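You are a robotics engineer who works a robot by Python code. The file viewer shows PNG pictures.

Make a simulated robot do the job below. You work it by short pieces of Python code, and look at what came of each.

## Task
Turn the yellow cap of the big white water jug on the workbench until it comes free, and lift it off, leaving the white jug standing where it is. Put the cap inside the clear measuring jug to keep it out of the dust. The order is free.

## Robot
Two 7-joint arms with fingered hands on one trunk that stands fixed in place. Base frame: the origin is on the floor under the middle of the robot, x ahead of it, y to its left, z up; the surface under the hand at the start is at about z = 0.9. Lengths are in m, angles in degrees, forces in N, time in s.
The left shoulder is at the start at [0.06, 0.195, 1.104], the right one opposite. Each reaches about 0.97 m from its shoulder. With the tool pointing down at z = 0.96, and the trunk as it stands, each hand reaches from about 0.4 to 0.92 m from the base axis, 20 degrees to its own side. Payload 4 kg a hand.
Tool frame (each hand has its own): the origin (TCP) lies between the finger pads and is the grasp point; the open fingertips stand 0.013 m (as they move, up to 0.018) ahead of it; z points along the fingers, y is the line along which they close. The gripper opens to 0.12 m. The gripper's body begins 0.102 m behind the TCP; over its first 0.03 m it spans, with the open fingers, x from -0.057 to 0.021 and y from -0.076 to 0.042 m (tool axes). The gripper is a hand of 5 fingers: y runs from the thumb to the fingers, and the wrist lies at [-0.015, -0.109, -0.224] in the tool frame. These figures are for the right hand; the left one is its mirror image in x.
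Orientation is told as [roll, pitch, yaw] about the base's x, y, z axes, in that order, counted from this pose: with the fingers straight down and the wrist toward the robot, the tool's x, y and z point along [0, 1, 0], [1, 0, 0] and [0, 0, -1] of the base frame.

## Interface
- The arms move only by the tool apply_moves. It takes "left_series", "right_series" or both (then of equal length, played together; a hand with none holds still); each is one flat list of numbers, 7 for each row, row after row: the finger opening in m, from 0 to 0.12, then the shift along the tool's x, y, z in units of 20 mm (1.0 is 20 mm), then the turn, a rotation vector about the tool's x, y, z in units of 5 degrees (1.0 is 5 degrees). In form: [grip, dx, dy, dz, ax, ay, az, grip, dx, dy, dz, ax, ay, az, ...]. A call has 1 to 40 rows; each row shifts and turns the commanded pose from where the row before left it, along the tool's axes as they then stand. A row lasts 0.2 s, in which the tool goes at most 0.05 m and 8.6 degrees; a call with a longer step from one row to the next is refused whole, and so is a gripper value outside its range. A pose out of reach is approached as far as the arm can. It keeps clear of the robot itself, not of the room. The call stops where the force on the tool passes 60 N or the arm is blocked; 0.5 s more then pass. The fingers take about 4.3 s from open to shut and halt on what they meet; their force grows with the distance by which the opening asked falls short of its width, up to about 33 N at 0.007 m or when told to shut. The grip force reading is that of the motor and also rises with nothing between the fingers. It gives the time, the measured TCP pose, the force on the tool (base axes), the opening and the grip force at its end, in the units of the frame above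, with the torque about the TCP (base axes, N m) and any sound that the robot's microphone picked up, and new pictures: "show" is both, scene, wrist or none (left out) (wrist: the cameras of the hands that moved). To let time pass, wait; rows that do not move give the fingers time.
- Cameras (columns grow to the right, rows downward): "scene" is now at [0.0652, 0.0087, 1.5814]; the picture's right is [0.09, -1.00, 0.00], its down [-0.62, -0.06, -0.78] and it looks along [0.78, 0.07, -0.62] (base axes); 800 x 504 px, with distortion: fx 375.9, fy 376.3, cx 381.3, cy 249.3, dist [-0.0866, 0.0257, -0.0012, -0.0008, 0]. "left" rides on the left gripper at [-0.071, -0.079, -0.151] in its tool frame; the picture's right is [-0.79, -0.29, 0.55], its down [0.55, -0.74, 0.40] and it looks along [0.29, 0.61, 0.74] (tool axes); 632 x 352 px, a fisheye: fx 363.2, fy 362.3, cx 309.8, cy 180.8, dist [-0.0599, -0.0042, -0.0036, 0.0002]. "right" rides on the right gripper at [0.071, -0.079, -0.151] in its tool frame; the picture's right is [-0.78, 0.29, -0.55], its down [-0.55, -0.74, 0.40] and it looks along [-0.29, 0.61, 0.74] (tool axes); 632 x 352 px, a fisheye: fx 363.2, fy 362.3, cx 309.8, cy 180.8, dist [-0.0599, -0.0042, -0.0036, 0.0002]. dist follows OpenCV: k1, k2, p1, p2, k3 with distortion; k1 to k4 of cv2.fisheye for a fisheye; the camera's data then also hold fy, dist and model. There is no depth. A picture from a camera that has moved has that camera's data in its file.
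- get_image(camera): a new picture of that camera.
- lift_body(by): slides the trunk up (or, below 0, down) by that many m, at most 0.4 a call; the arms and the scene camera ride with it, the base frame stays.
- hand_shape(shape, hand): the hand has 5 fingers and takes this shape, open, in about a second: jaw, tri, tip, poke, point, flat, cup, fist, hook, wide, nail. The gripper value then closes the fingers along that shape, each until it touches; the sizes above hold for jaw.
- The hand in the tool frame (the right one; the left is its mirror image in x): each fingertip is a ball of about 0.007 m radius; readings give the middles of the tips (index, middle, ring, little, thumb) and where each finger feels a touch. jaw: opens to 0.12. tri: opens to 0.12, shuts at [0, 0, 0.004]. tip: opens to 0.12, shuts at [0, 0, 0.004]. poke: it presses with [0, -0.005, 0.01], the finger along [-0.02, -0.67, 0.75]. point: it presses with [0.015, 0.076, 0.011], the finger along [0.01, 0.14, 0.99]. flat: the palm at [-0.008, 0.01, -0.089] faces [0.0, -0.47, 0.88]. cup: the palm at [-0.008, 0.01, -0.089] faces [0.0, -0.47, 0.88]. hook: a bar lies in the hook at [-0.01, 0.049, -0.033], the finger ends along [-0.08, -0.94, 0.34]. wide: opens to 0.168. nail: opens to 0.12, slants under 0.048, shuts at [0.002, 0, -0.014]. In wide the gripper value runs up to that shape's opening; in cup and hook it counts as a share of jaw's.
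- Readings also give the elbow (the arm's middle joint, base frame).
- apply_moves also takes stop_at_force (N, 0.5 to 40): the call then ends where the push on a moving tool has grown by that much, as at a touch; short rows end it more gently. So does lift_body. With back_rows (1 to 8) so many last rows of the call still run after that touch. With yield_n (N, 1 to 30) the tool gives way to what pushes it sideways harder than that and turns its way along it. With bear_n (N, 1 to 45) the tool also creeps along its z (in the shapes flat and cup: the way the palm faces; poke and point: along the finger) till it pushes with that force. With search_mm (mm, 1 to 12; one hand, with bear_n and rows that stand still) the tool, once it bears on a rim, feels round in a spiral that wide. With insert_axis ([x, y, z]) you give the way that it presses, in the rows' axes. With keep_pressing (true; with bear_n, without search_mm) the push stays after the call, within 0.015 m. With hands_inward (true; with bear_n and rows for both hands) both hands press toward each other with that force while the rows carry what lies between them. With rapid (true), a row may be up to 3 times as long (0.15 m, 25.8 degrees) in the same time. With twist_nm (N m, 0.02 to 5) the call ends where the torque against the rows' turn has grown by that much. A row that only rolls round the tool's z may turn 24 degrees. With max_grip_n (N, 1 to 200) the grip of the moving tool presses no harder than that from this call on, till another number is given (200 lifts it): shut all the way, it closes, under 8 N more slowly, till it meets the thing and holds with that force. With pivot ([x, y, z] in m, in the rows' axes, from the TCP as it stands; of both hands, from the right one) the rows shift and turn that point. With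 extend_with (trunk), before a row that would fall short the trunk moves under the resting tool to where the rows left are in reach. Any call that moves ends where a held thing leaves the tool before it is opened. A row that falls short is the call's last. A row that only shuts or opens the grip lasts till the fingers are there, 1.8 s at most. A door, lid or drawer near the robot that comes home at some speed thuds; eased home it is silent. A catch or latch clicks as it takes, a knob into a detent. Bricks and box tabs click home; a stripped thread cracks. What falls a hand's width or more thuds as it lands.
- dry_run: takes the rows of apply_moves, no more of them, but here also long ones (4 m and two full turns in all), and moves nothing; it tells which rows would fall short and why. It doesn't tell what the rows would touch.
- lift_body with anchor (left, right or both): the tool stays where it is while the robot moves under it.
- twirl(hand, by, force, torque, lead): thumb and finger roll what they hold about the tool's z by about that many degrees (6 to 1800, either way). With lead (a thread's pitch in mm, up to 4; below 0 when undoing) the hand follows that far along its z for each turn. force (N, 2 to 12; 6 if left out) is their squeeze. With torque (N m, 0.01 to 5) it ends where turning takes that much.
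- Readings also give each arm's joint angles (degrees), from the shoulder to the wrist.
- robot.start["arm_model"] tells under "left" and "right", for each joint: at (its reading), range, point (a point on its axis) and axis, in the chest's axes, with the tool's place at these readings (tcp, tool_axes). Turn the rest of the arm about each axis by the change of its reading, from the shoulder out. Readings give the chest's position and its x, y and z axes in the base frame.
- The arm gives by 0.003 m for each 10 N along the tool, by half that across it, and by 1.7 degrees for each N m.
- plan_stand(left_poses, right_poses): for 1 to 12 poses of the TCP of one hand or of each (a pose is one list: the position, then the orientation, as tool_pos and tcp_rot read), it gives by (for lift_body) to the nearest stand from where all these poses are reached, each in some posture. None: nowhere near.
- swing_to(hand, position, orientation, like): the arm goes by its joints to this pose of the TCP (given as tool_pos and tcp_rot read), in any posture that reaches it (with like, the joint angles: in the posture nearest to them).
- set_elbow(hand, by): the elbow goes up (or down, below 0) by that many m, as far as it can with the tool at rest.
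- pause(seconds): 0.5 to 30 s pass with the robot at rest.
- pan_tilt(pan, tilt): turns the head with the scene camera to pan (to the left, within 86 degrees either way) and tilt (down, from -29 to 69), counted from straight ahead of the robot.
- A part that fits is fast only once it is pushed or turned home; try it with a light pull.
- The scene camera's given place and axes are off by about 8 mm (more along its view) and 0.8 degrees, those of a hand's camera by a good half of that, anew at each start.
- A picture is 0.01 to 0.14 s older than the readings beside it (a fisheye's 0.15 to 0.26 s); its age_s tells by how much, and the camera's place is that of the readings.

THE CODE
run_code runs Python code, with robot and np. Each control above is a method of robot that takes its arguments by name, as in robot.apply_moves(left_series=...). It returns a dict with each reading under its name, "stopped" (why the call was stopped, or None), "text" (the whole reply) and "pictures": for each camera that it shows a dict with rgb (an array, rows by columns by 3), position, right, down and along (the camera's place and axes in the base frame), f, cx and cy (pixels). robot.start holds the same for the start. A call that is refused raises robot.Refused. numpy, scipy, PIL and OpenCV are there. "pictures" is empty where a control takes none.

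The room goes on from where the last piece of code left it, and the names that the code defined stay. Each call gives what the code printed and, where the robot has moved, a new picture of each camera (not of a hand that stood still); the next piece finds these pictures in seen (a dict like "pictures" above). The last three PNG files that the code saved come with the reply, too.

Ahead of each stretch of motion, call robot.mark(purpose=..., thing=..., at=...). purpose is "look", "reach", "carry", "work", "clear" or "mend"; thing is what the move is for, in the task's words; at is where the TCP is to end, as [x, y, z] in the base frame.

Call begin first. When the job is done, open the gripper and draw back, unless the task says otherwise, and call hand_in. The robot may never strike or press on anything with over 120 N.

Request:
begin()

```text
The code runs in /workdir/runs/start0.
clock: 0.0
left_tool_pos: [0.3979, 0.2835, 1.3776]
left_tcp_rot: [0.0, -0.1, -0.1]
left_force: [0.9, 0.2, -0.5]
left_torque: [0.0, -0.02, -0.01]
left_finger_gap: 0.1197
left_gripper_force: 0.0
left_shape: jaw
left_fingertips: [[-0.0062, 0.067, 0.0047], [0.0116, 0.0671, 0.0048], [0.0276, 0.069, -0.0004], [0.0437, 0.0686, -0.0184], [0.0, -0.0673, 0.0021]]
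left_joint angles: [2.5, -21.0, 20.7, 93.8, -20.5, 75.1, 11.9]
left_elbow: [-0.0326, 0.2948, 1.431]
right_tool_pos: [0.5582, -0.1831, 1.3211]
right_tcp_rot: [0.0, 0.0, 0.0]
right_force: [0.6, -0.1, 0.0]
right_torque: [-0.03, -0.04, 0.01]
right_finger_gap: 0.12
right_gripper_force: 0.1
right_shape: jaw
right_fingertips: [[0.0058, 0.0673, 0.0055], [-0.0106, 0.0662, 0.0049], [-0.0275, 0.0681, -0.0007], [-0.0433, 0.0693, -0.018], [-0.0002, -0.0665, 0.002]]
right_joint angles: [-13.8, 3.1, 15.1, 88.4, -36.5, 65.6, 30.5]
right_elbow: [0.112, -0.2924, 1.4422]
trunk travel left (down, up): [-0.526, 0.064]
chest position: [0.0001, 0.0005, 1.1048]
chest axes: [[1.0, 0.0, -0.0008], [0.0, 1.0, -0.0002], [0.0008, 0.0002, 1.0]]
head pan, tilt: [5.1, 38.4]
at 0 s; pictures: scene, right, left
```

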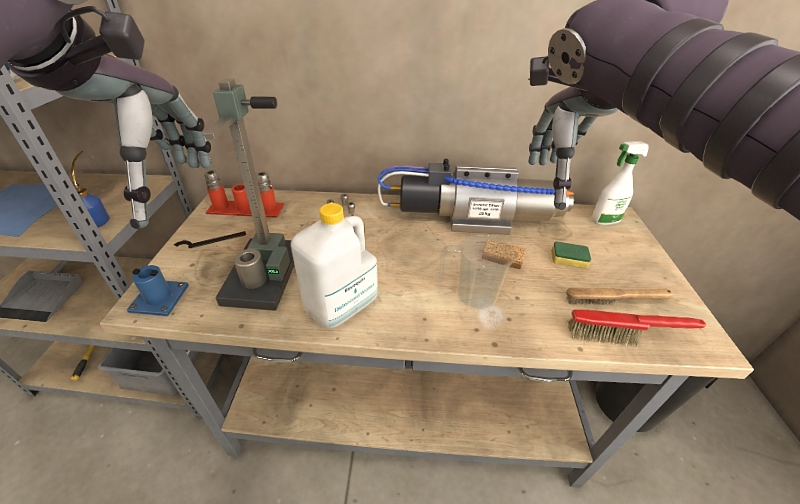

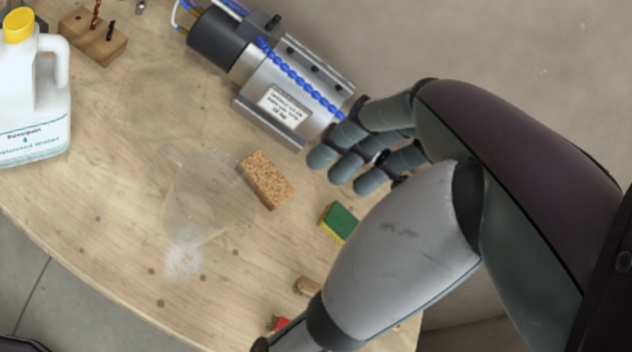

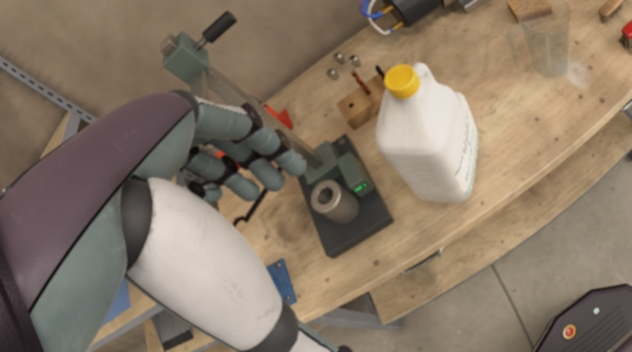

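```python
import cv2, json
from PIL import Image
st=robot.start
print(st.keys())
P0=st['pictures']
for k,p in P0.items():
    print(k,{a:(b if a!='rgb' else b.shape) for a,b in p.items()})
print(st['arm_model'])
def crop(p,x0,y0,x1,y1,s,name):
    im=Image.fromarray(p['rgb'][y0:y1,x0:x1]).resize(((x1-x0)*s,(y1-y0)*s),Image.BICUBIC); im.save(name)
crop(P0['scene'],270,180,410,340,7,'a.png')
crop(P0['scene'],420,220,560,340,7,'b.png')
crop(P0['left'],350,0,632,220,4,'c.png')
```

```text
dict_keys(['stopped', 'text', 'clock', 'left_tool_pos', 'left_tcp_rot', 'left_force', 'left_torque', 'left_finger_gap', 'left_gripper_force', 'left_shape', 'left_fingertips', 'left_joint angles', 'left_elbow', 'right_tool_pos', 'right_tcp_rot', 'right_force', 'right_torque', 'right_finger_gap', 'right_gripper_force', 'right_shape', 'right_fingertips', 'right_joint angles', 'right_elbow', 'trunk travel left (down, up)', 'chest position', 'chest axes', 'head pan, tilt', 'pictures', 'arm_model'])
scene {'position': array([0.0652, 0.0087, 1.5814]), 'right': array([ 8.90e-02, -9.96e-01,  1.00e-04]), 'down': array([-0.6198, -0.0555, -0.7828]), 'along': array([ 0.7797,  0.0696, -0.6223]), 'f': 375.9, 'cx': 381.3, 'cy': 249.3, 'fy': 376.3, 'dist': array([-0.0866,  0.0257, -0.0012, -0.0008,  0.    ]), 'model': 'radial', 'age_s': 0.051, 'rgb': (504, 800, 3)}
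right {'position': array([ 0.4809, -0.1127,  1.4722]), 'right': array([ 0.2904, -0.7853,  0.5468]), 'down': array([-0.7358, -0.5486, -0.3969]), 'along': array([ 0.6117, -0.2871, -0.7372]), 'f': 363.2, 'cx': 309.8, 'cy': 180.8, 'fy': 362.3, 'dist': array([-0.0599, -0.0042, -0.0036,  0.0002]), 'model': 'fisheye', 'age_s': 0.186, 'rgb': (352, 632, 3)}
left {'position': array([0.3194, 0.2124, 1.5283]), 'right': array([-0.292 , -0.7854, -0.5459]), 'down': array([-0.7351,  0.5494, -0.3972]), 'along': array([ 0.6118,  0.2853, -0.7377]), 'f': 363.2, 'cx': 309.8, 'cy': 180.8, 'fy': 362.3, 'dist': array([-0.0599, -0.0042, -0.0036,  0.0002]), 'model': 'fisheye', 'age_s': 0.233, 'rgb': (352, 632, 3)}
{'left': {'at': [2.51, -21.03, 20.65, 93.77, -20.49, 75.13, 11.93], 'range': [[-129.0, 129.0], [-84.0, 118.0], [-147.0, 147.0], [2.0, 147.0], [-164.0, 164.0], [-115.0, 115.0], [-172.0, 172.0]], 'point': [[0.0592, 0.1375, -0.1558], [0.0591, 0.1945, 0.0004], [0.0211, 0.2267, 0.0936], [-0.034, 0.2952, 0.327], [0.0576, 0.2836, 0.4026], [0.287, 0.2991, 0.4984], [0.3292, 0.2991, 0.4426]], 'axis': [[-0.0008, 0.3427, 0.9394], [-0.0435, 0.9385, -0.3425], [0.3592, -0.3052, -0.882], [0.2881, 0.9351, -0.2062], [-0.9094, 0.1996, -0.365], [0.1648, 0.9784, 0.1246], [-0.6025, -0.0001, 0.7981]], 'slides': [False, False, False, False, False, False, False], 'tcp': [0.3958, 0.2841, 0.2748], 'tool_axes': [[-0.0002, 1.0, 0.0], [1.0, 0.0002, 0.0009], [0.0009, 0.0, -1.0]]}, 'right': {'at': [-13.83, 3.13, 15.07, 88.42, -36.45, 65.59, 30.52], 'range': [[-129.0, 129.0], [-84.0, 118.0], [-147.0, 147.0], [2.0, 147.0], [-164.0, 164.0], [-115.0, 115.0], [-172.0, 172.0]], 'point': [[0.0592, -0.1378, -0.1558], [0.0591, -0.1948, 0.0003], [0.0646, -0.2297, 0.0999], [0.1104, -0.2934, 0.3367], [0.2105, -0.254, 0.3883], [0.4473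, -0.1987, 0.4425], [0.4895, -0.1987, 0.3866]], 'axis': [[0.0008, 0.3431, -0.9393], [-0.2392, 0.9121, 0.3329], [0.0522, -0.3303, 0.9424], [-0.4831, 0.8176, 0.3133], [0.8751, 0.4624, 0.1429], [-0.4053, 0.8615, -0.3058], [0.6024, 0.0001, -0.7982]], 'slides': [False, False, False, False, False, False, False], 'tcp': [0.5561, -0.1837, 0.2189], 'tool_axes': [[0.0001, 1.0, 0.0002], [1.0, -0.0001, 0.0008], [0.0008, 0.0002, -1.0]]}}
at 0 s; pictures: a.png, b.png, c.png
```

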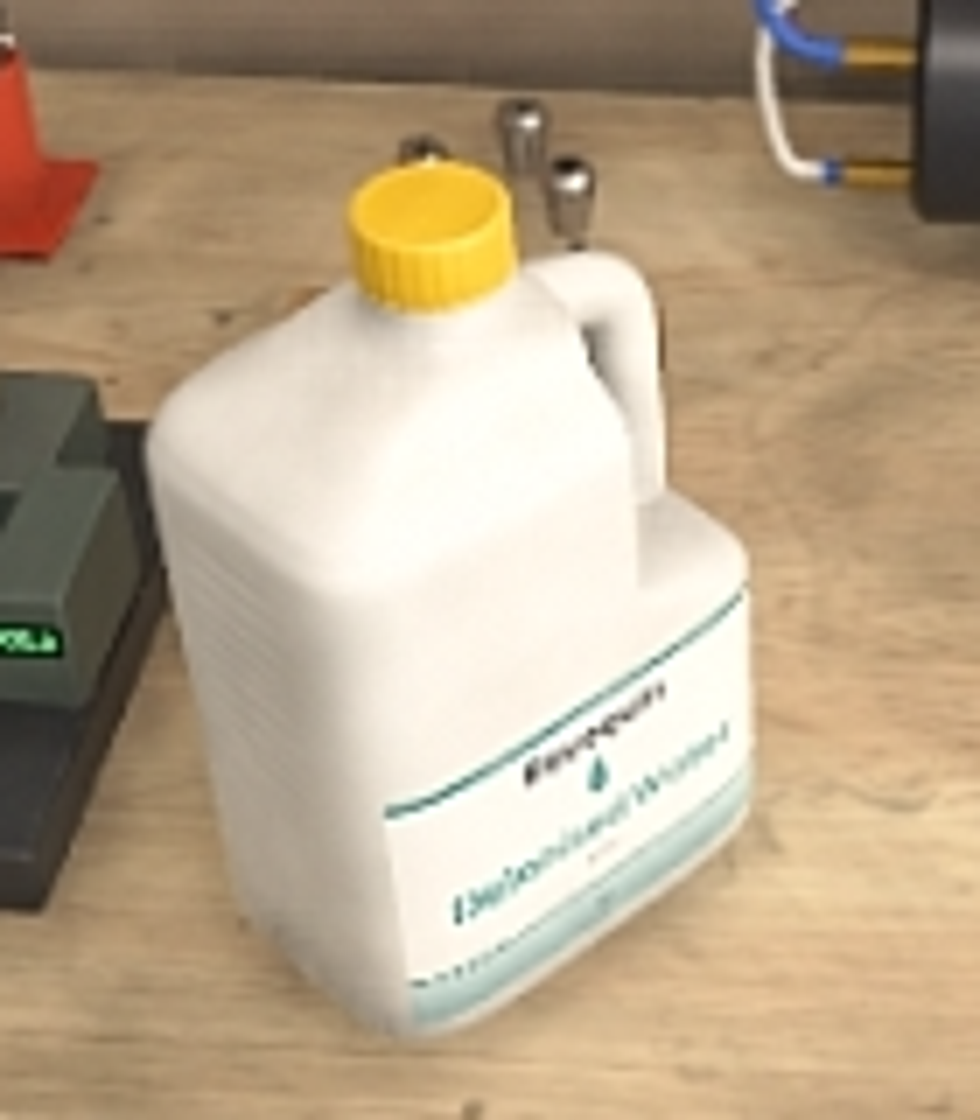

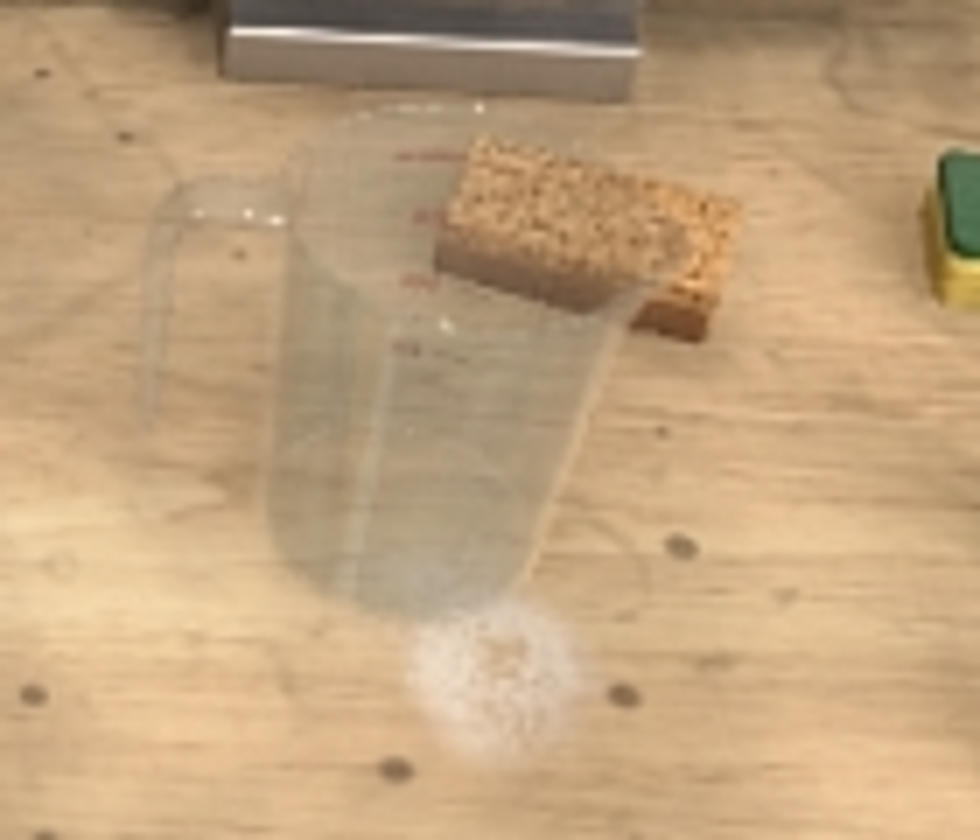

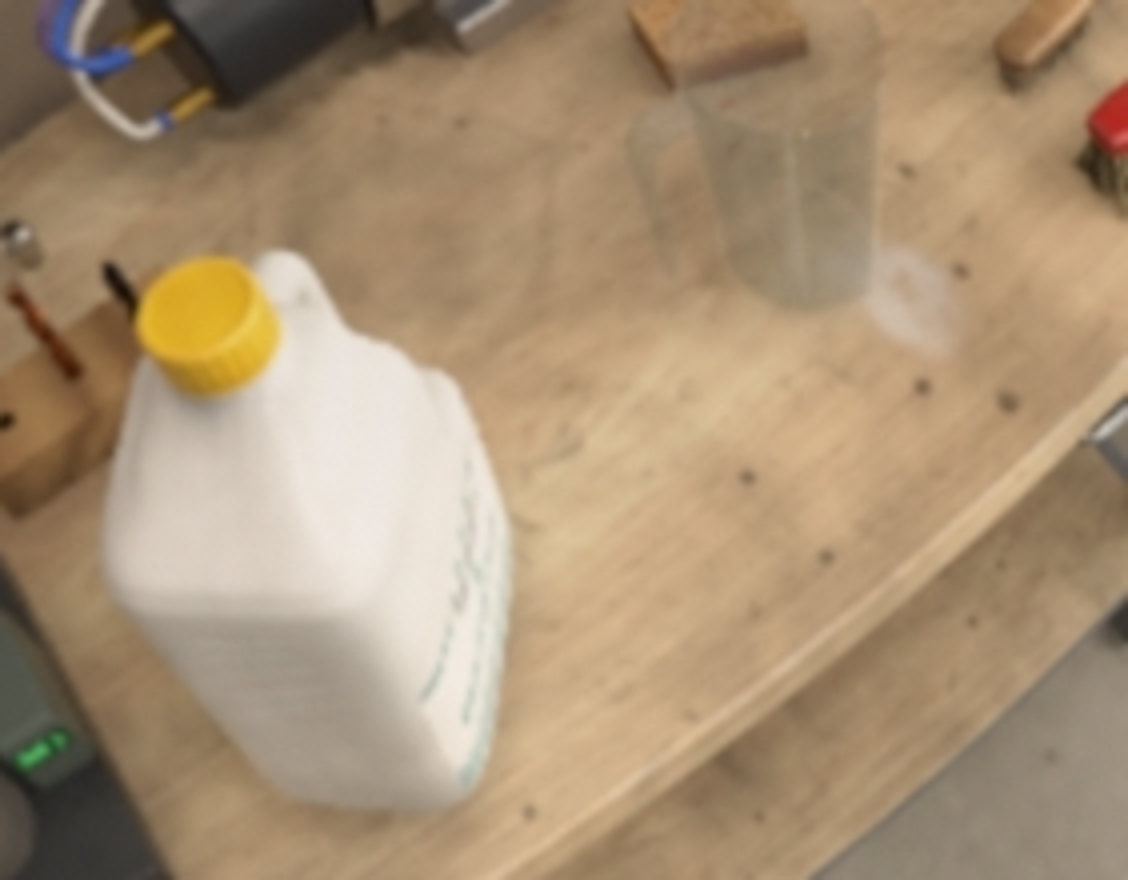

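```python
def Kof(p): return np.array([[p['f'],0,p['cx']],[0,p['fy'],p['cy']],[0,0,1.]])
def Rc(p): return np.array([p['right'],p['down'],p['along']]).T
def ray(p,u,v):
    pt=np.array([[[u,v]]],float)
    if p['model']=='fisheye': q=cv2.fisheye.undistortPoints(pt,Kof(p),np.array(p['dist'],float))
    else: q=cv2.undistortPointsIter(pt,Kof(p),np.array(p['dist'],float),None,None,(3,100,1e-9))
    d=Rc(p)@np.array([q[0,0,0],q[0,0,1],1]); return np.array(p['position']),d/np.linalg.norm(d)
def proj(p,X):
    X=np.atleast_2d(np.array(X,float)); Y=(X-p['position'])@Rc(p)
    if p['model']=='fisheye': q,_=cv2.fisheye.projectPoints(Y[None],np.zeros(3),np.zeros(3),Kof(p),np.array(p['dist'],float))
    else: q,_=cv2.projectPoints(Y,np.zeros(3),np.zeros(3),Kof(p),np.array(p['dist'],float))
    return q.reshape(-1,2)
def tri(obs):
    A=np.zeros((3,3));b=np.zeros(3);rs=[]
    for p,u,v in obs:
        o,d=ray(p,u,v);M=np.eye(3)-np.outer(d,d);A+=M;b+=M@o;rs.append((o,M))
    X=np.linalg.solve(A,b);return X,[round(float(np.linalg.norm(M@(X-o))),4) for o,M in rs]
def onz(p,u,v,z):
    o,d=ray(p,u,v);return o+d*(z-o[2])/d[2]
np.set_printoptions(precision=4,suppress=True)
crop(P0['right'],0,0,130,180,6,'a.png')
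crop(P0['right'],120,120,320,320,5,'b.png')
S,L,R=P0['scene'],P0['left'],P0['right']
def cs(x0,y0,s,u,v): return (x0+(u+.5)/s-.5,y0+(v+.5)/s-.5)
print(tri([(S,*cs(270,180,7,430,207)),(L,*cs(350,0,4,199,308))]))
print(tri([(S,*cs(270,180,7,430,207)),(L,*cs(350,0,4,199,308)),(R,18,21)]))
# table spots
print(tri([(S,*cs(420,220,7,395,770)),(L,*cs(350,0,4,922,386))]))
print(tri([(S,*cs(420,220,7,622,695)),(L,*cs(350,0,4,960,270))]))
print(tri([(S,*cs(420,220,7,33,695)),(L,*cs(350,0,4,747,477))]))
```

```text
(array([0.6767, 0.1672, 1.1795]), [0.0073, 0.0073])
(array([0.6699, 0.1668, 1.1843]), [0.0079, 0.007, 0.0013])
(array([ 0.6091, -0.1474,  0.9285]), [0.0077, 0.0077])
(array([ 0.6446, -0.2246,  0.9299]), [0.0076, 0.0076])
(array([ 0.6322, -0.0328,  0.9266]), [0.0083, 0.0083])
at 0 s; pictures: a.png, b.png
```

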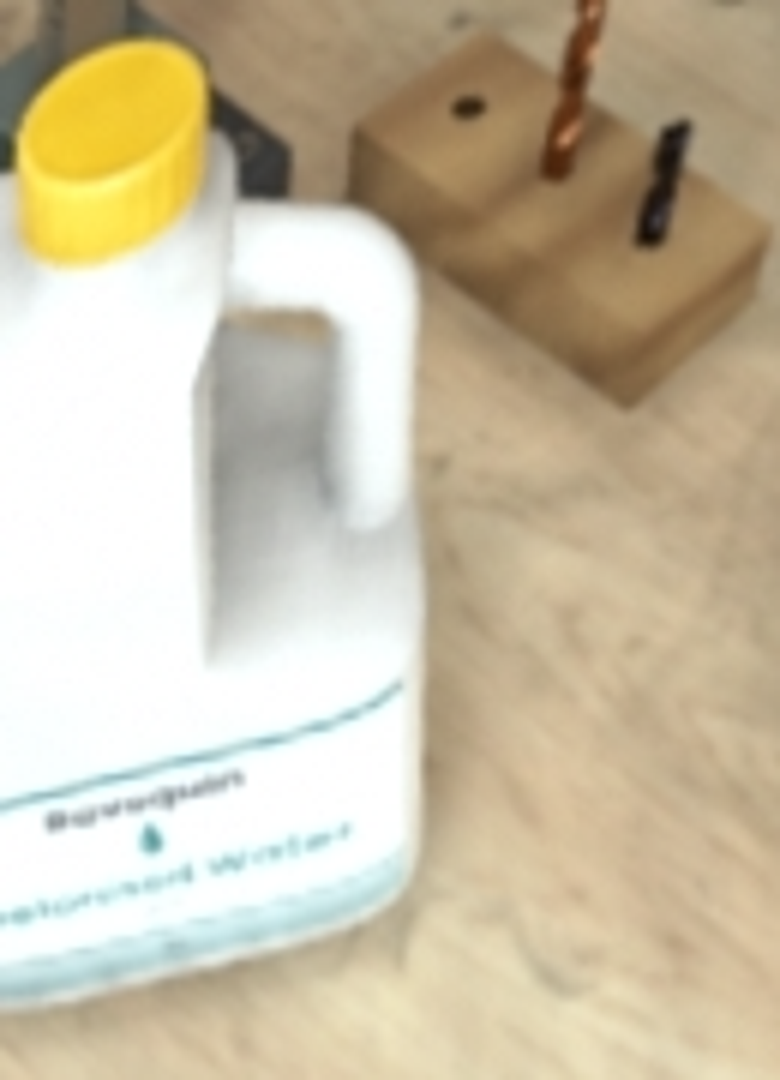

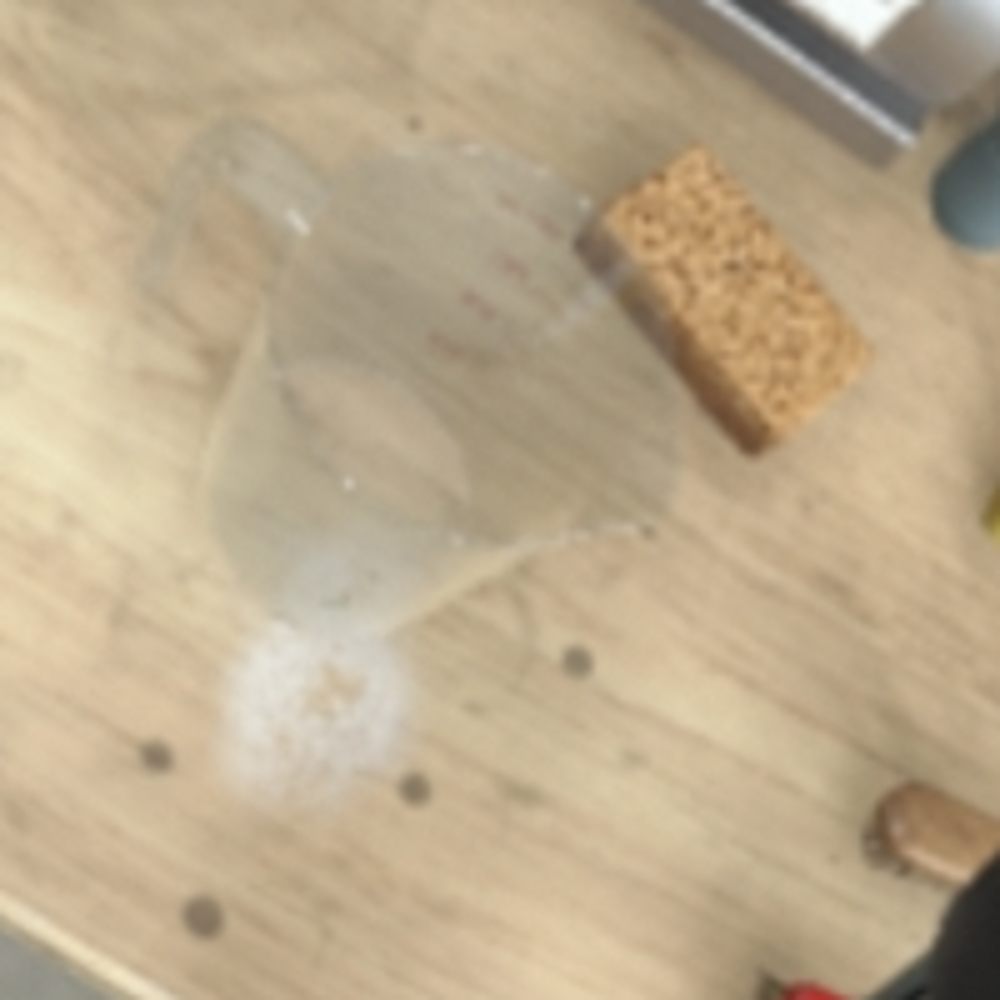

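```python
def avg(cam,n=6):
    ps=[robot.get_image(camera=cam)['pictures'][cam] for i in range(n)]
    p=dict(ps[-1]); p['rgb']=np.mean([q['rgb'] for q in ps],0).round().astype(np.uint8); return p
S,L,R=avg('scene',3),avg('left',3),avg('right',3)
from PIL import ImageDraw
def gcrop(p,x0,y0,x1,y1,s,name,step=20,pts=None,lines=None,gain=None):
    a=p['rgb'][y0:y1,x0:x1]
    if gain: a=np.clip((a-a.mean((0,1)))*gain+128,0,255).astype(np.uint8)
    im=Image.fromarray(a).resize((int((x1-x0)*s),int((y1-y0)*s)),Image.BICUBIC); d=ImageDraw.Draw(im)
    T=lambda u,v:((u-x0+.5)*s-.5,(v-y0+.5)*s-.5)
    for x in range((x0//step+1)*step,x1,step):
        X=T(x,0)[0]; d.line([X,0,X,8],fill='red'); d.text((X+2,8),str(x),fill='red')
    for y in range((y0//step+1)*step,y1,step):
        Y=T(0,y)[1]; d.line([0,Y,8,Y],fill='red'); d.text((10,Y-4),str(y),fill='red')
    if pts is not None:
        for u,v in proj(p,pts):
            X,Y=T(u,v); d.ellipse([X-2,Y-2,X+2,Y+2],fill='magenta')
    for ln in (lines or []):
        d.line([T(u,v) for u,v in proj(p,ln)],fill='blue',width=1)
    im.save(name)
gcrop(S,200,150,620,380,3.5,'a.png')
gcrop(L,290,0,632,270,4,'b.png')
gcrop(R,0,0,380,352,3.5,'c.png')
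```

```text
at 0 s; pictures: a.png, b.png, c.png
```

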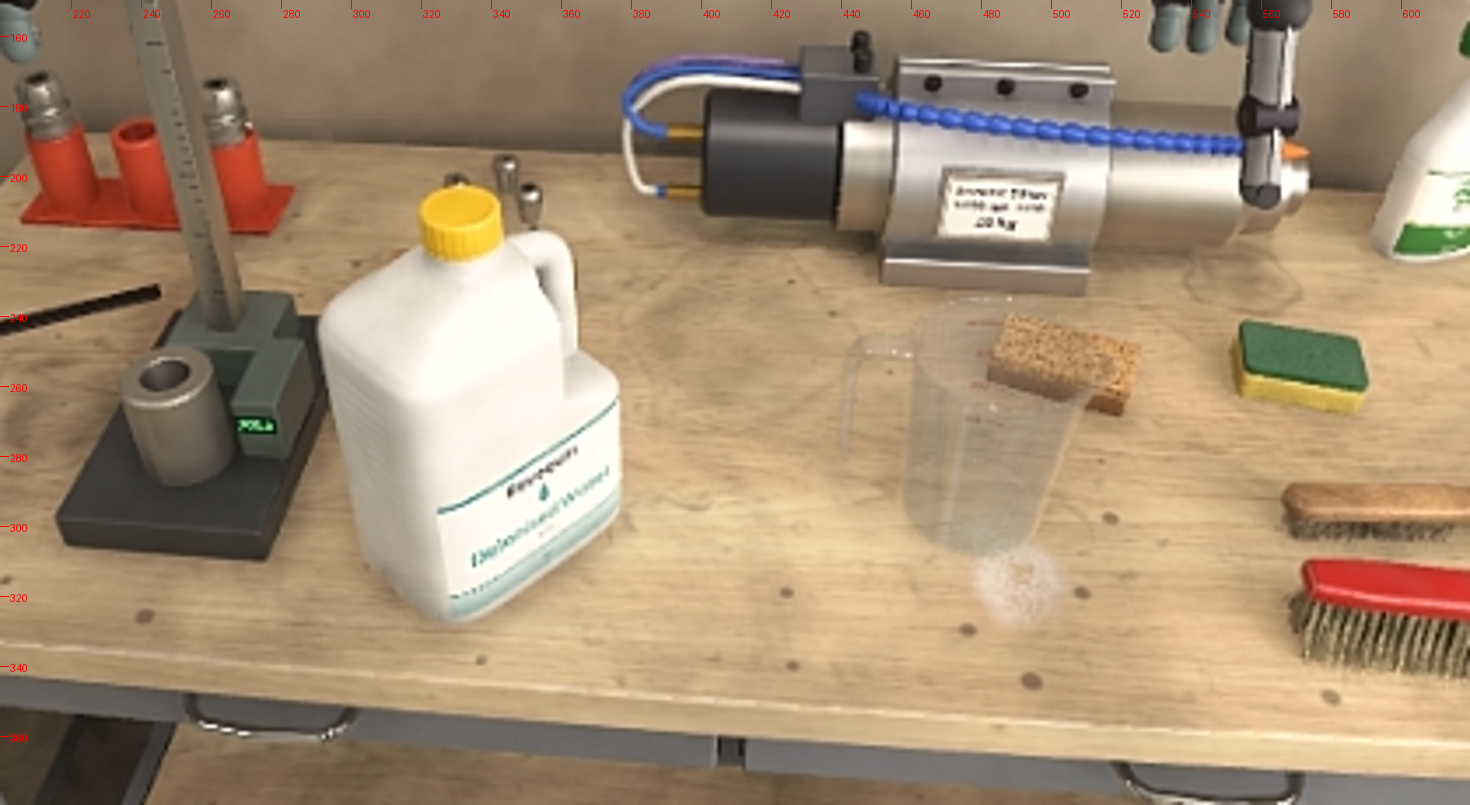

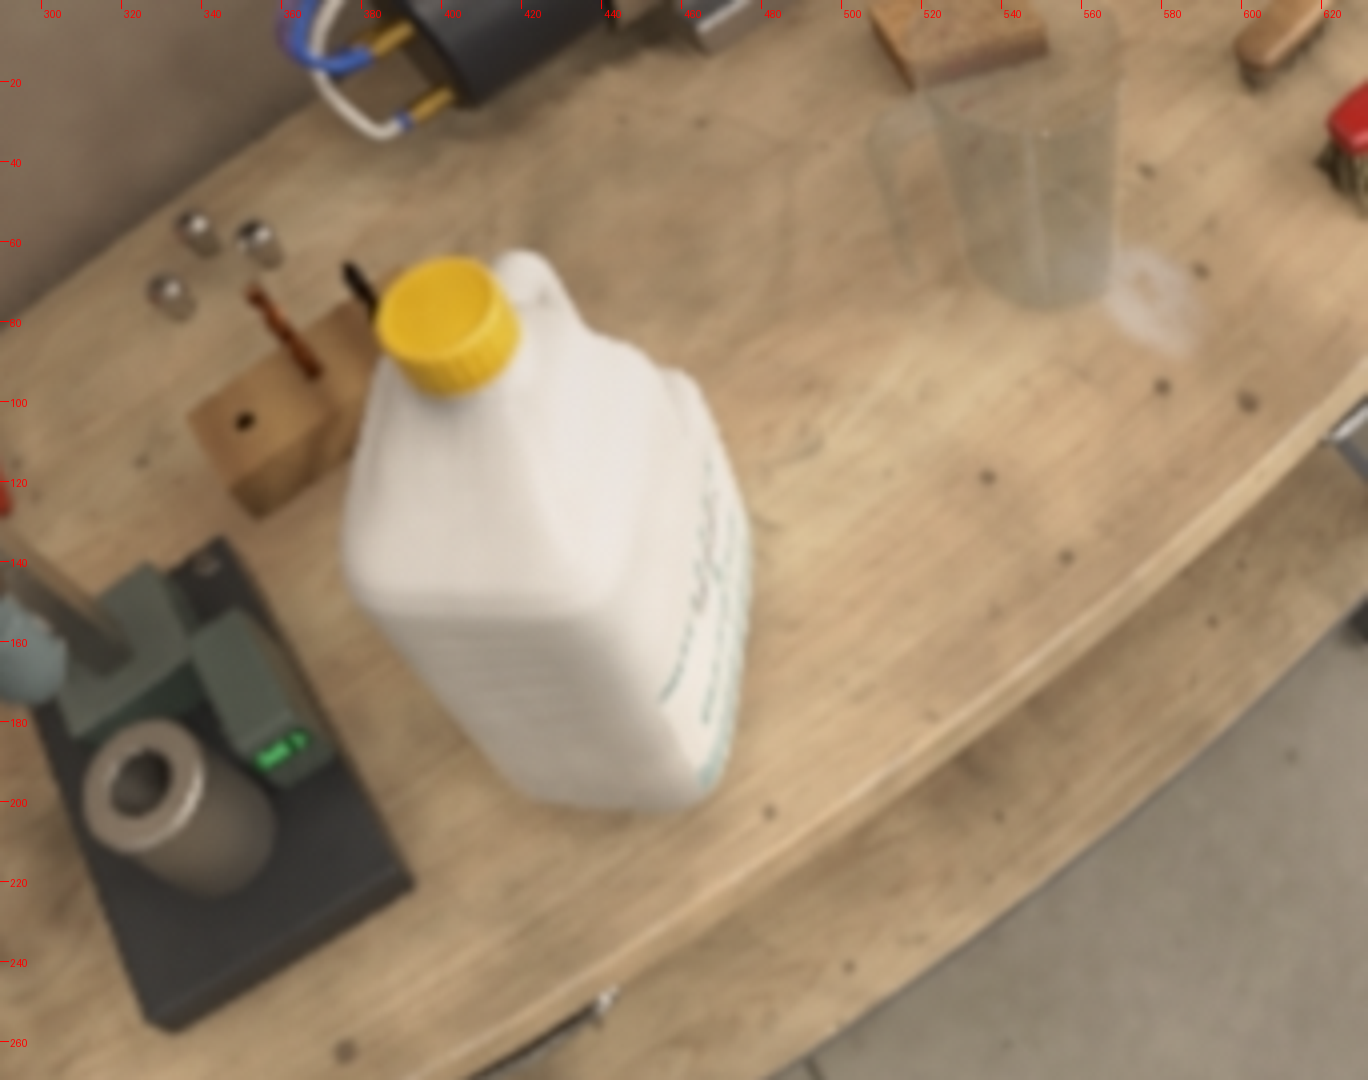

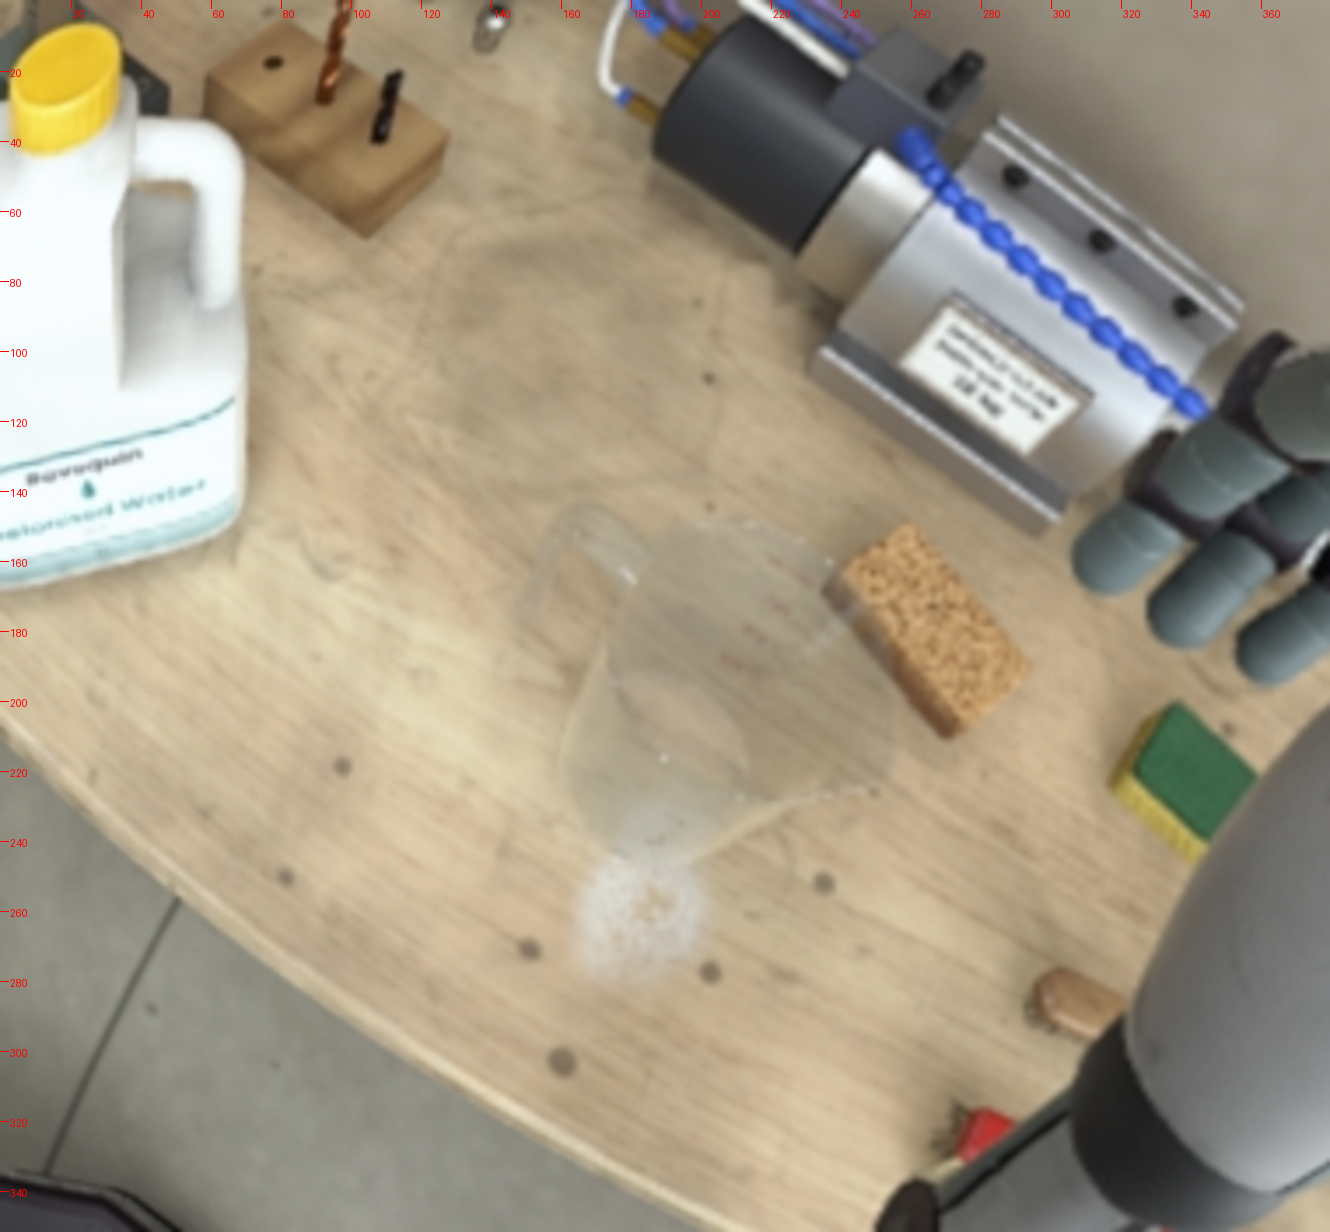

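```python
from scipy.spatial.transform import Rotation as Rot
R0=np.array([[0,1,0],[1,0,0],[0,0,-1.]]).T
def Rtool(rpy): return Rot.from_euler('xyz',rpy,degrees=True).as_matrix()@R0
def rpy_of(Rm): return Rot.from_matrix(Rm@R0.T).as_euler('xyz',degrees=True)
def tips(r,h): return np.array(r[h+'_tool_pos'])+np.array(r[h+'_fingertips'])@Rtool(r[h+'_tcp_rot']).T
gcrop(S,100,90,240,240,7,'a.png',pts=tips(st,'left'))
gcrop(S,500,100,610,220,8,'b.png',pts=tips(st,'right'))
gcrop(R,230,60,480,352,4,'c.png',pts=tips(st,'right'))
```

```text
at 0 s; pictures: a.png, b.png, c.png
```

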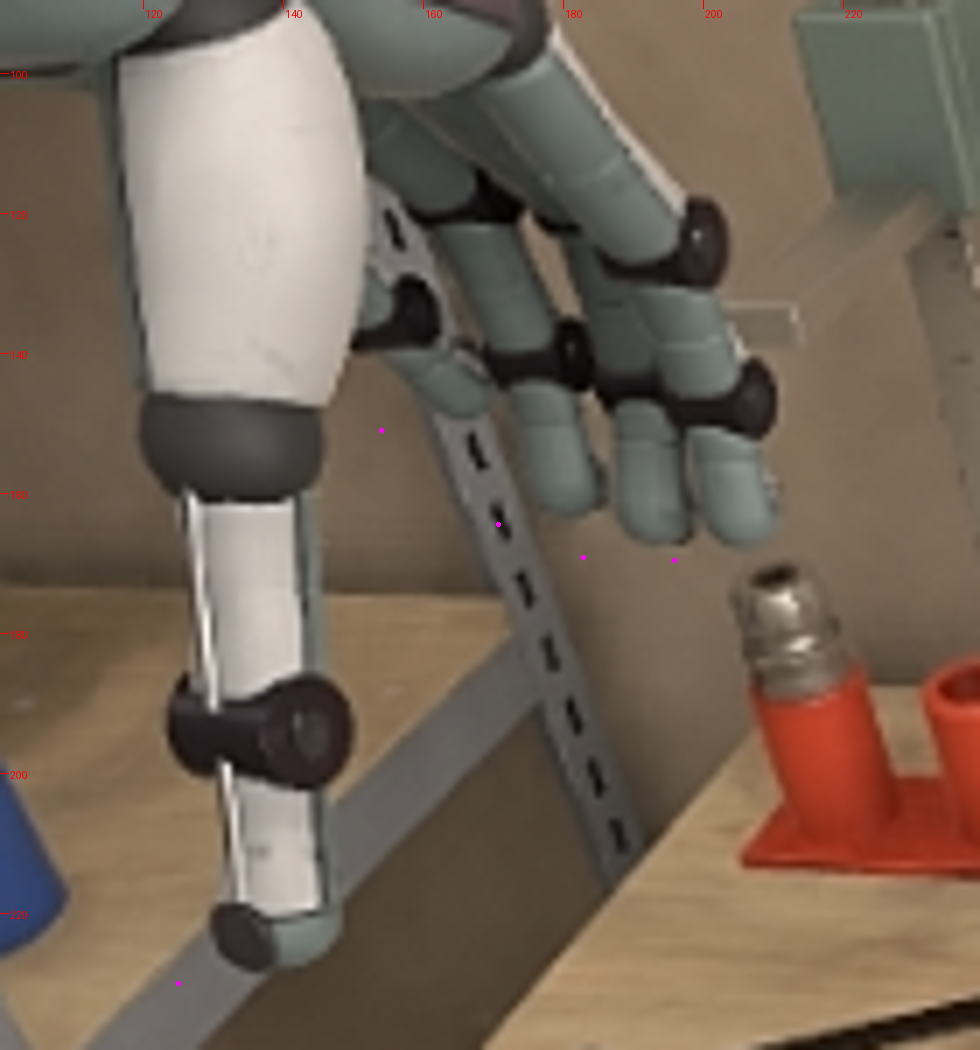

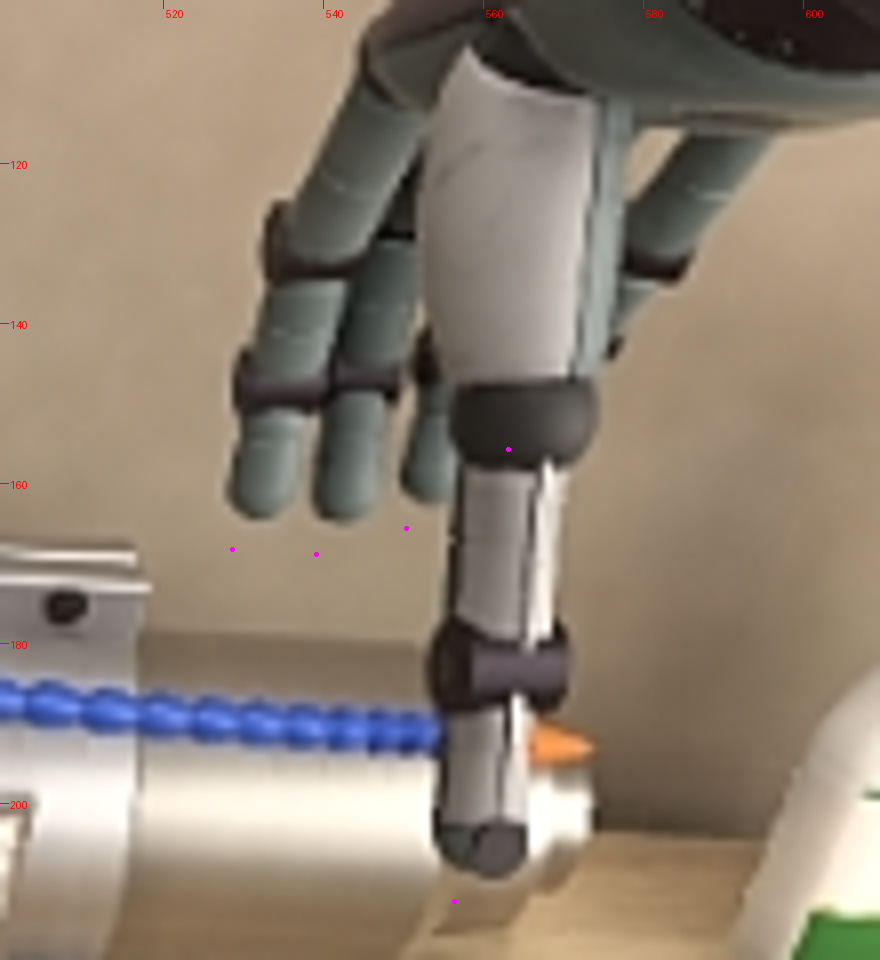

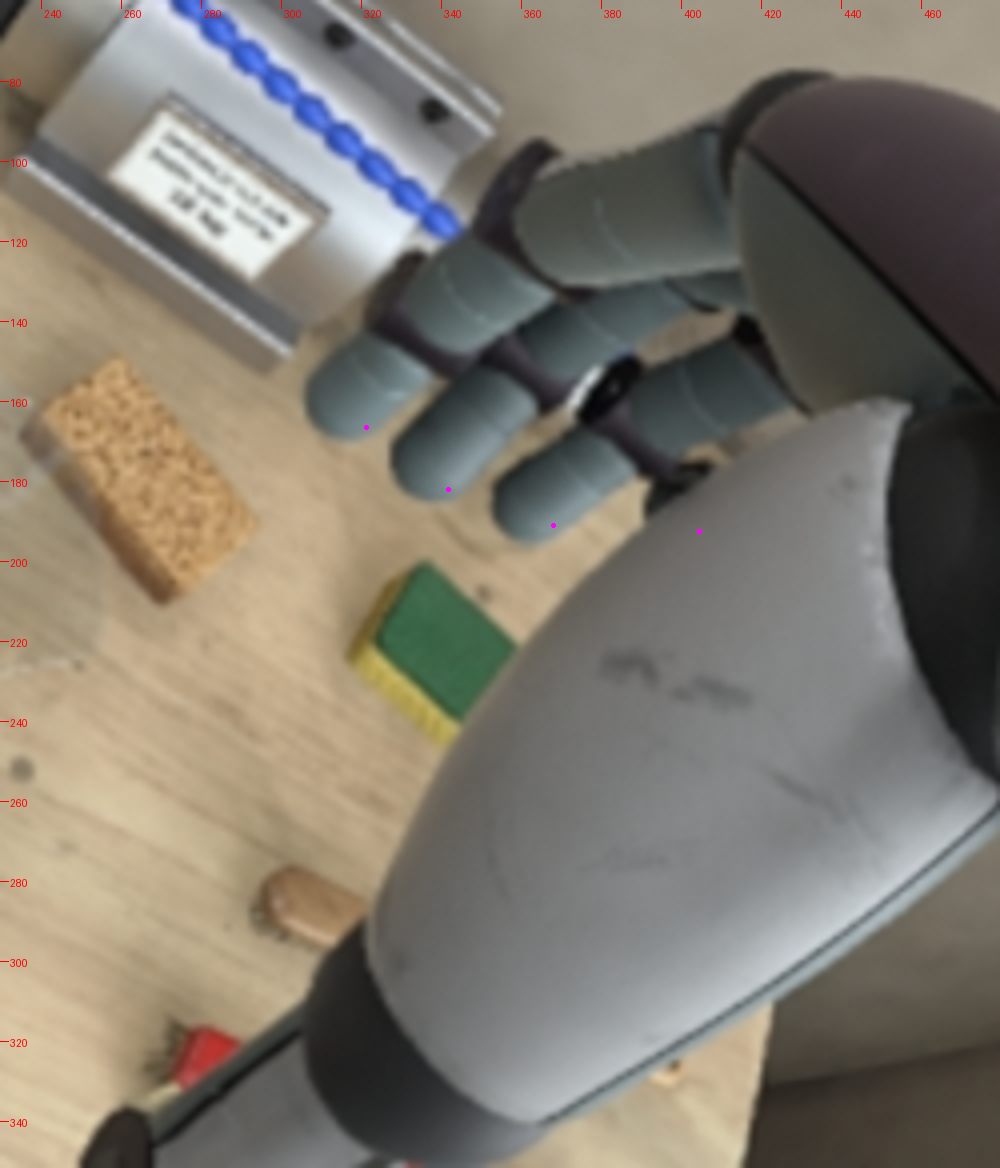

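```python
gcrop(L,170,90,380,352,4,'c.png',pts=tips(st,'left'))
```

```text
at 0 s; pictures: c.png
```

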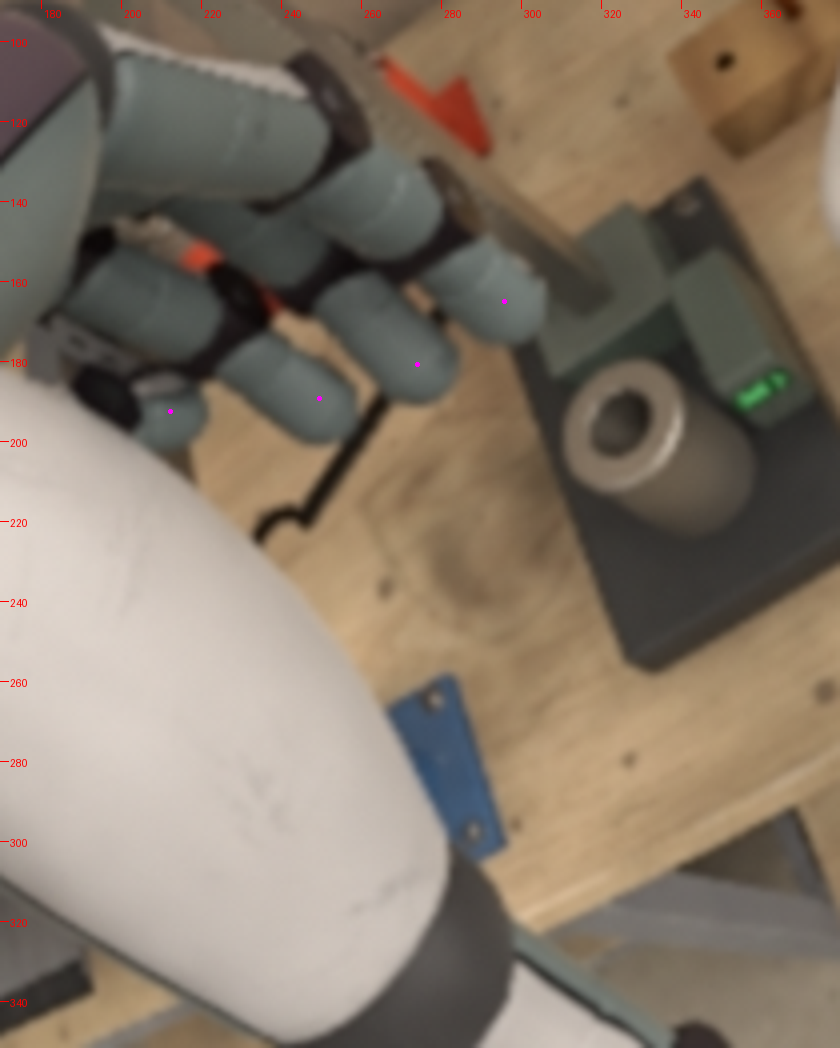

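```python
from scipy.optimize import least_squares
s_=lambda u,v:cs(200,150,3.5,u,v); l_=lambda u,v:cs(290,0,4,u,v); r_=lambda u,v:cs(0,0,3.5,u,v)
feat=[ # (on table, obs)
(1,dict(S=s_(787,593),L=l_(987,477),R=r_(342,766))),
(1,dict(S=s_(793,665),L=l_(1066,557),R=r_(286,877))),
(1,dict(S=s_(967,630),L=l_(1162,386),R=r_(529,950))),
(1,dict(S=s_(1032,681),L=l_(1247,402),R=r_(562,1062))),
(1,dict(S=s_(1082,593),L=l_(1200,270),R=r_(710,972))),
(1,dict(S=s_(1111,518),L=l_(1147,171),R=r_(824,883))),
(1,dict(S=s_(481,660),L=l_(769,812))),
(1,dict(S=s_(145,616),L=l_(345,1051))),
(1,dict(S=s_(832,313),L=l_(702,122),R=r_(709,378))),
(1,dict(S=s_(791,282),L=l_(623,120),R=r_(698,302))),
(0,dict(S=s_(660,191),L=l_(403,122),R=r_(623,96))),
(0,dict(S=s_(933,83),R=r_(1015,177))),
(0,dict(S=s_(1006,87),R=r_(1102,241))),
(0,dict(S=s_(1079,90),R=r_(1186,306))),
(0,dict(L=l_(245,421),R=r_(273,63))),
(0,dict(S=s_(544,493),R=r_(88,489))),
(0,dict(S=cs(270,180,7,430,207),L=l_(439,308),R=cs(0,0,6,113,117))),
(0,dict(S=s_(167,375),L=l_(143,785))),
]
tl,tr=tips(st,'left'),tips(st,'right')
known=[('S',tl[0],cs(100,90,7,738,508)),('S',tl[1],cs(100,90,7,651,507)),('S',tl[2],cs(100,90,7,562,479)),('S',tl[3],cs(100,90,7,456,385)),('S',tl[4],cs(100,90,7,283,917)),
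('S',tr[0],cs(500,100,8,261,487)),('S',tr[1],cs(500,100,8,345,490)),('S',tr[2],cs(500,100,8,432,472)),('S',tr[4],cs(500,100,8,480,828)),
('R',tr[0],cs(230,60,4,347,398)),('R',tr[1],cs(230,60,4,432,459)),('R',tr[2],cs(230,60,4,532,504)),
('L',tl[0],cs(170,90,4,505,303)),('L',tl[1],cs(170,90,4,417,364)),('L',tl[2],cs(170,90,4,318,404))]
cams=dict(S=S,L=L,R=R); ci=dict(S=0,L=1,R=2)
def corr(p,c):
    q=dict(p); M=Rc(p); q['position']=np.array(p['position'])+M@c[:3]; M2=M@Rot.from_rotvec(c[3:]).as_matrix()
    q['right'],q['down'],q['along']=M2.T; return q
X0=np.array([tri([(cams[k],*uv) for k,uv in o.items()])[0] for t,o in feat])
def res(x):
    C=x[:18].reshape(3,6);zt=x[18];X=x[19:].reshape(-1,3);r=[]
    cc={k:corr(cams[k],C[ci[k]]) for k in cams}
    for (t,o),Xi in zip(feat,X):
        for k,uv in o.items(): r+=list((proj(cc[k],Xi)[0]-uv)/0.4)
        if t: r.append((Xi[2]-zt)/0.0005)
    for k,Xi,uv in known: r+=list((proj(cc[k],Xi)[0]-uv)/(1.0 if k=='S' else 1.5))
    r+=list(C[0]/np.array([.008,.008,.012,.014,.014,.014]))
    for i in (1,2): r+=list(C[i]/np.array([.004,.004,.006,.008,.008,.008]))
    return np.array(r)
sol=least_squares(res,np.r_[np.zeros(18),.9,X0.ravel()])
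CC=sol.x[:18].reshape(3,6);ZT=sol.x[18]
print(CC,ZT,sol.cost,len(sol.fun));print(sol.x[19:].reshape(-1,3))
sd=np.sqrt(np.diag(np.linalg.inv(sol.jac.T@sol.jac)));print(sd[:19],sd[19:].reshape(-1,3)[-2])
print(np.round(sol.fun,1))
CAL=dict(scene=CC[0],left=CC[1],right=CC[2])
Sc,Lc,Rr=corr(S,CC[0]),corr(L,CC[1]),corr(R,CC[2])
```

```text
[[-0.0062  0.0065 -0.0091 -0.011  -0.0048  0.0037]
 [ 0.0002 -0.0011  0.0037 -0.0042 -0.0023  0.0021]
 [ 0.0021  0.0037  0.0011 -0.0026  0.0047 -0.004 ]] 0.9019832400709106 9.01672843654389 150
[[ 0.6374 -0.0305  0.902 ]
 [ 0.5774 -0.035   0.902 ]
 [ 0.6147 -0.1491  0.902 ]
 [ 0.5764 -0.1856  0.902 ]
 [ 0.6521 -0.2295  0.902 ]
 [ 0.7234 -0.2618  0.902 ]
 [ 0.5647  0.1633  0.902 ]
 [ 0.5784  0.3932  0.902 ]
 [ 0.947  -0.069   0.9021]
 [ 0.9894 -0.0339  0.902 ]
 [ 1.0475  0.0859  0.9525]
 [ 1.0477 -0.1403  1.0694]
 [ 1.0517 -0.2008  1.0672]
 [ 1.0508 -0.2606  1.0681]
 [ 0.9202  0.2785  0.941 ]
 [ 0.6384  0.1295  0.982 ]
 [ 0.6765  0.1738  1.1701]
 [ 0.6985  0.3972  1.0097]]
[0.0025 0.0018 0.001  0.0034 0.0037 0.0017 0.0011 0.001  0.0021 0.0036
 0.0038 0.0019 0.0012 0.0009 0.0024 0.0036 0.0045 0.0028 0.0043] [0.003  0.0009 0.0027]
[-0.4 -0.5  0.3  0.1  0.2  0.1 -0.1 -0.   0.1  0.1 -0.1 -0.  -0.1 -0.
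  0.6 -0.2 -0.   0.6  0.  -0.3  0.1 -0.3 -0.1  0.4 -0.1  0.  -0.  -0.1
 -0.  -0.3  0.1  0.3  0.1  0.   0.  -0.1  0.3 -0.3 -0.4 -0.   0.2  0.
  0.1 -0.2  0.   0.1 -0.   0.  -0.1  0.1  0.1 -0.   0.7  0.4 -0.6  0.4
  0.1 -0.1  0.2  0.3  0.1 -0.5 -0.7 -0.5  0.3 -0.1  0.1  0.1 -0.   0.
 -0.  -0.1  0.3  0.3 -0.1 -0.3 -0.1 -0.1  0.   0.1 -0.3 -0.1  0.1  0.2
  0.3  0.3  0.1 -0.4 -0.3 -0.3  0.1  0.2  0.4 -0.  -0.2  0.1 -0.1 -0.
 -0.8  0.4  0.2 -0.7  0.6  0.4  0.2  0.2  0.9 -0.4 -0.4 -0.2 -0.9  0.4
 -0.1  0.2 -0.2  0.3  0.  -0.7  0.2  0.1 -0.   0.2 -0.5  0.6  0.4 -0.8
  0.1 -0.1 -0.   0.4 -0.1 -0.6 -0.8  0.8 -0.8 -0.8 -0.3  0.3  0.  -0.3
  0.6 -0.5 -0.3  0.3  0.5  0.9  0.2 -0.3  0.6 -0.5]
at 0 s; pictures: none, as the robot has not moved
```

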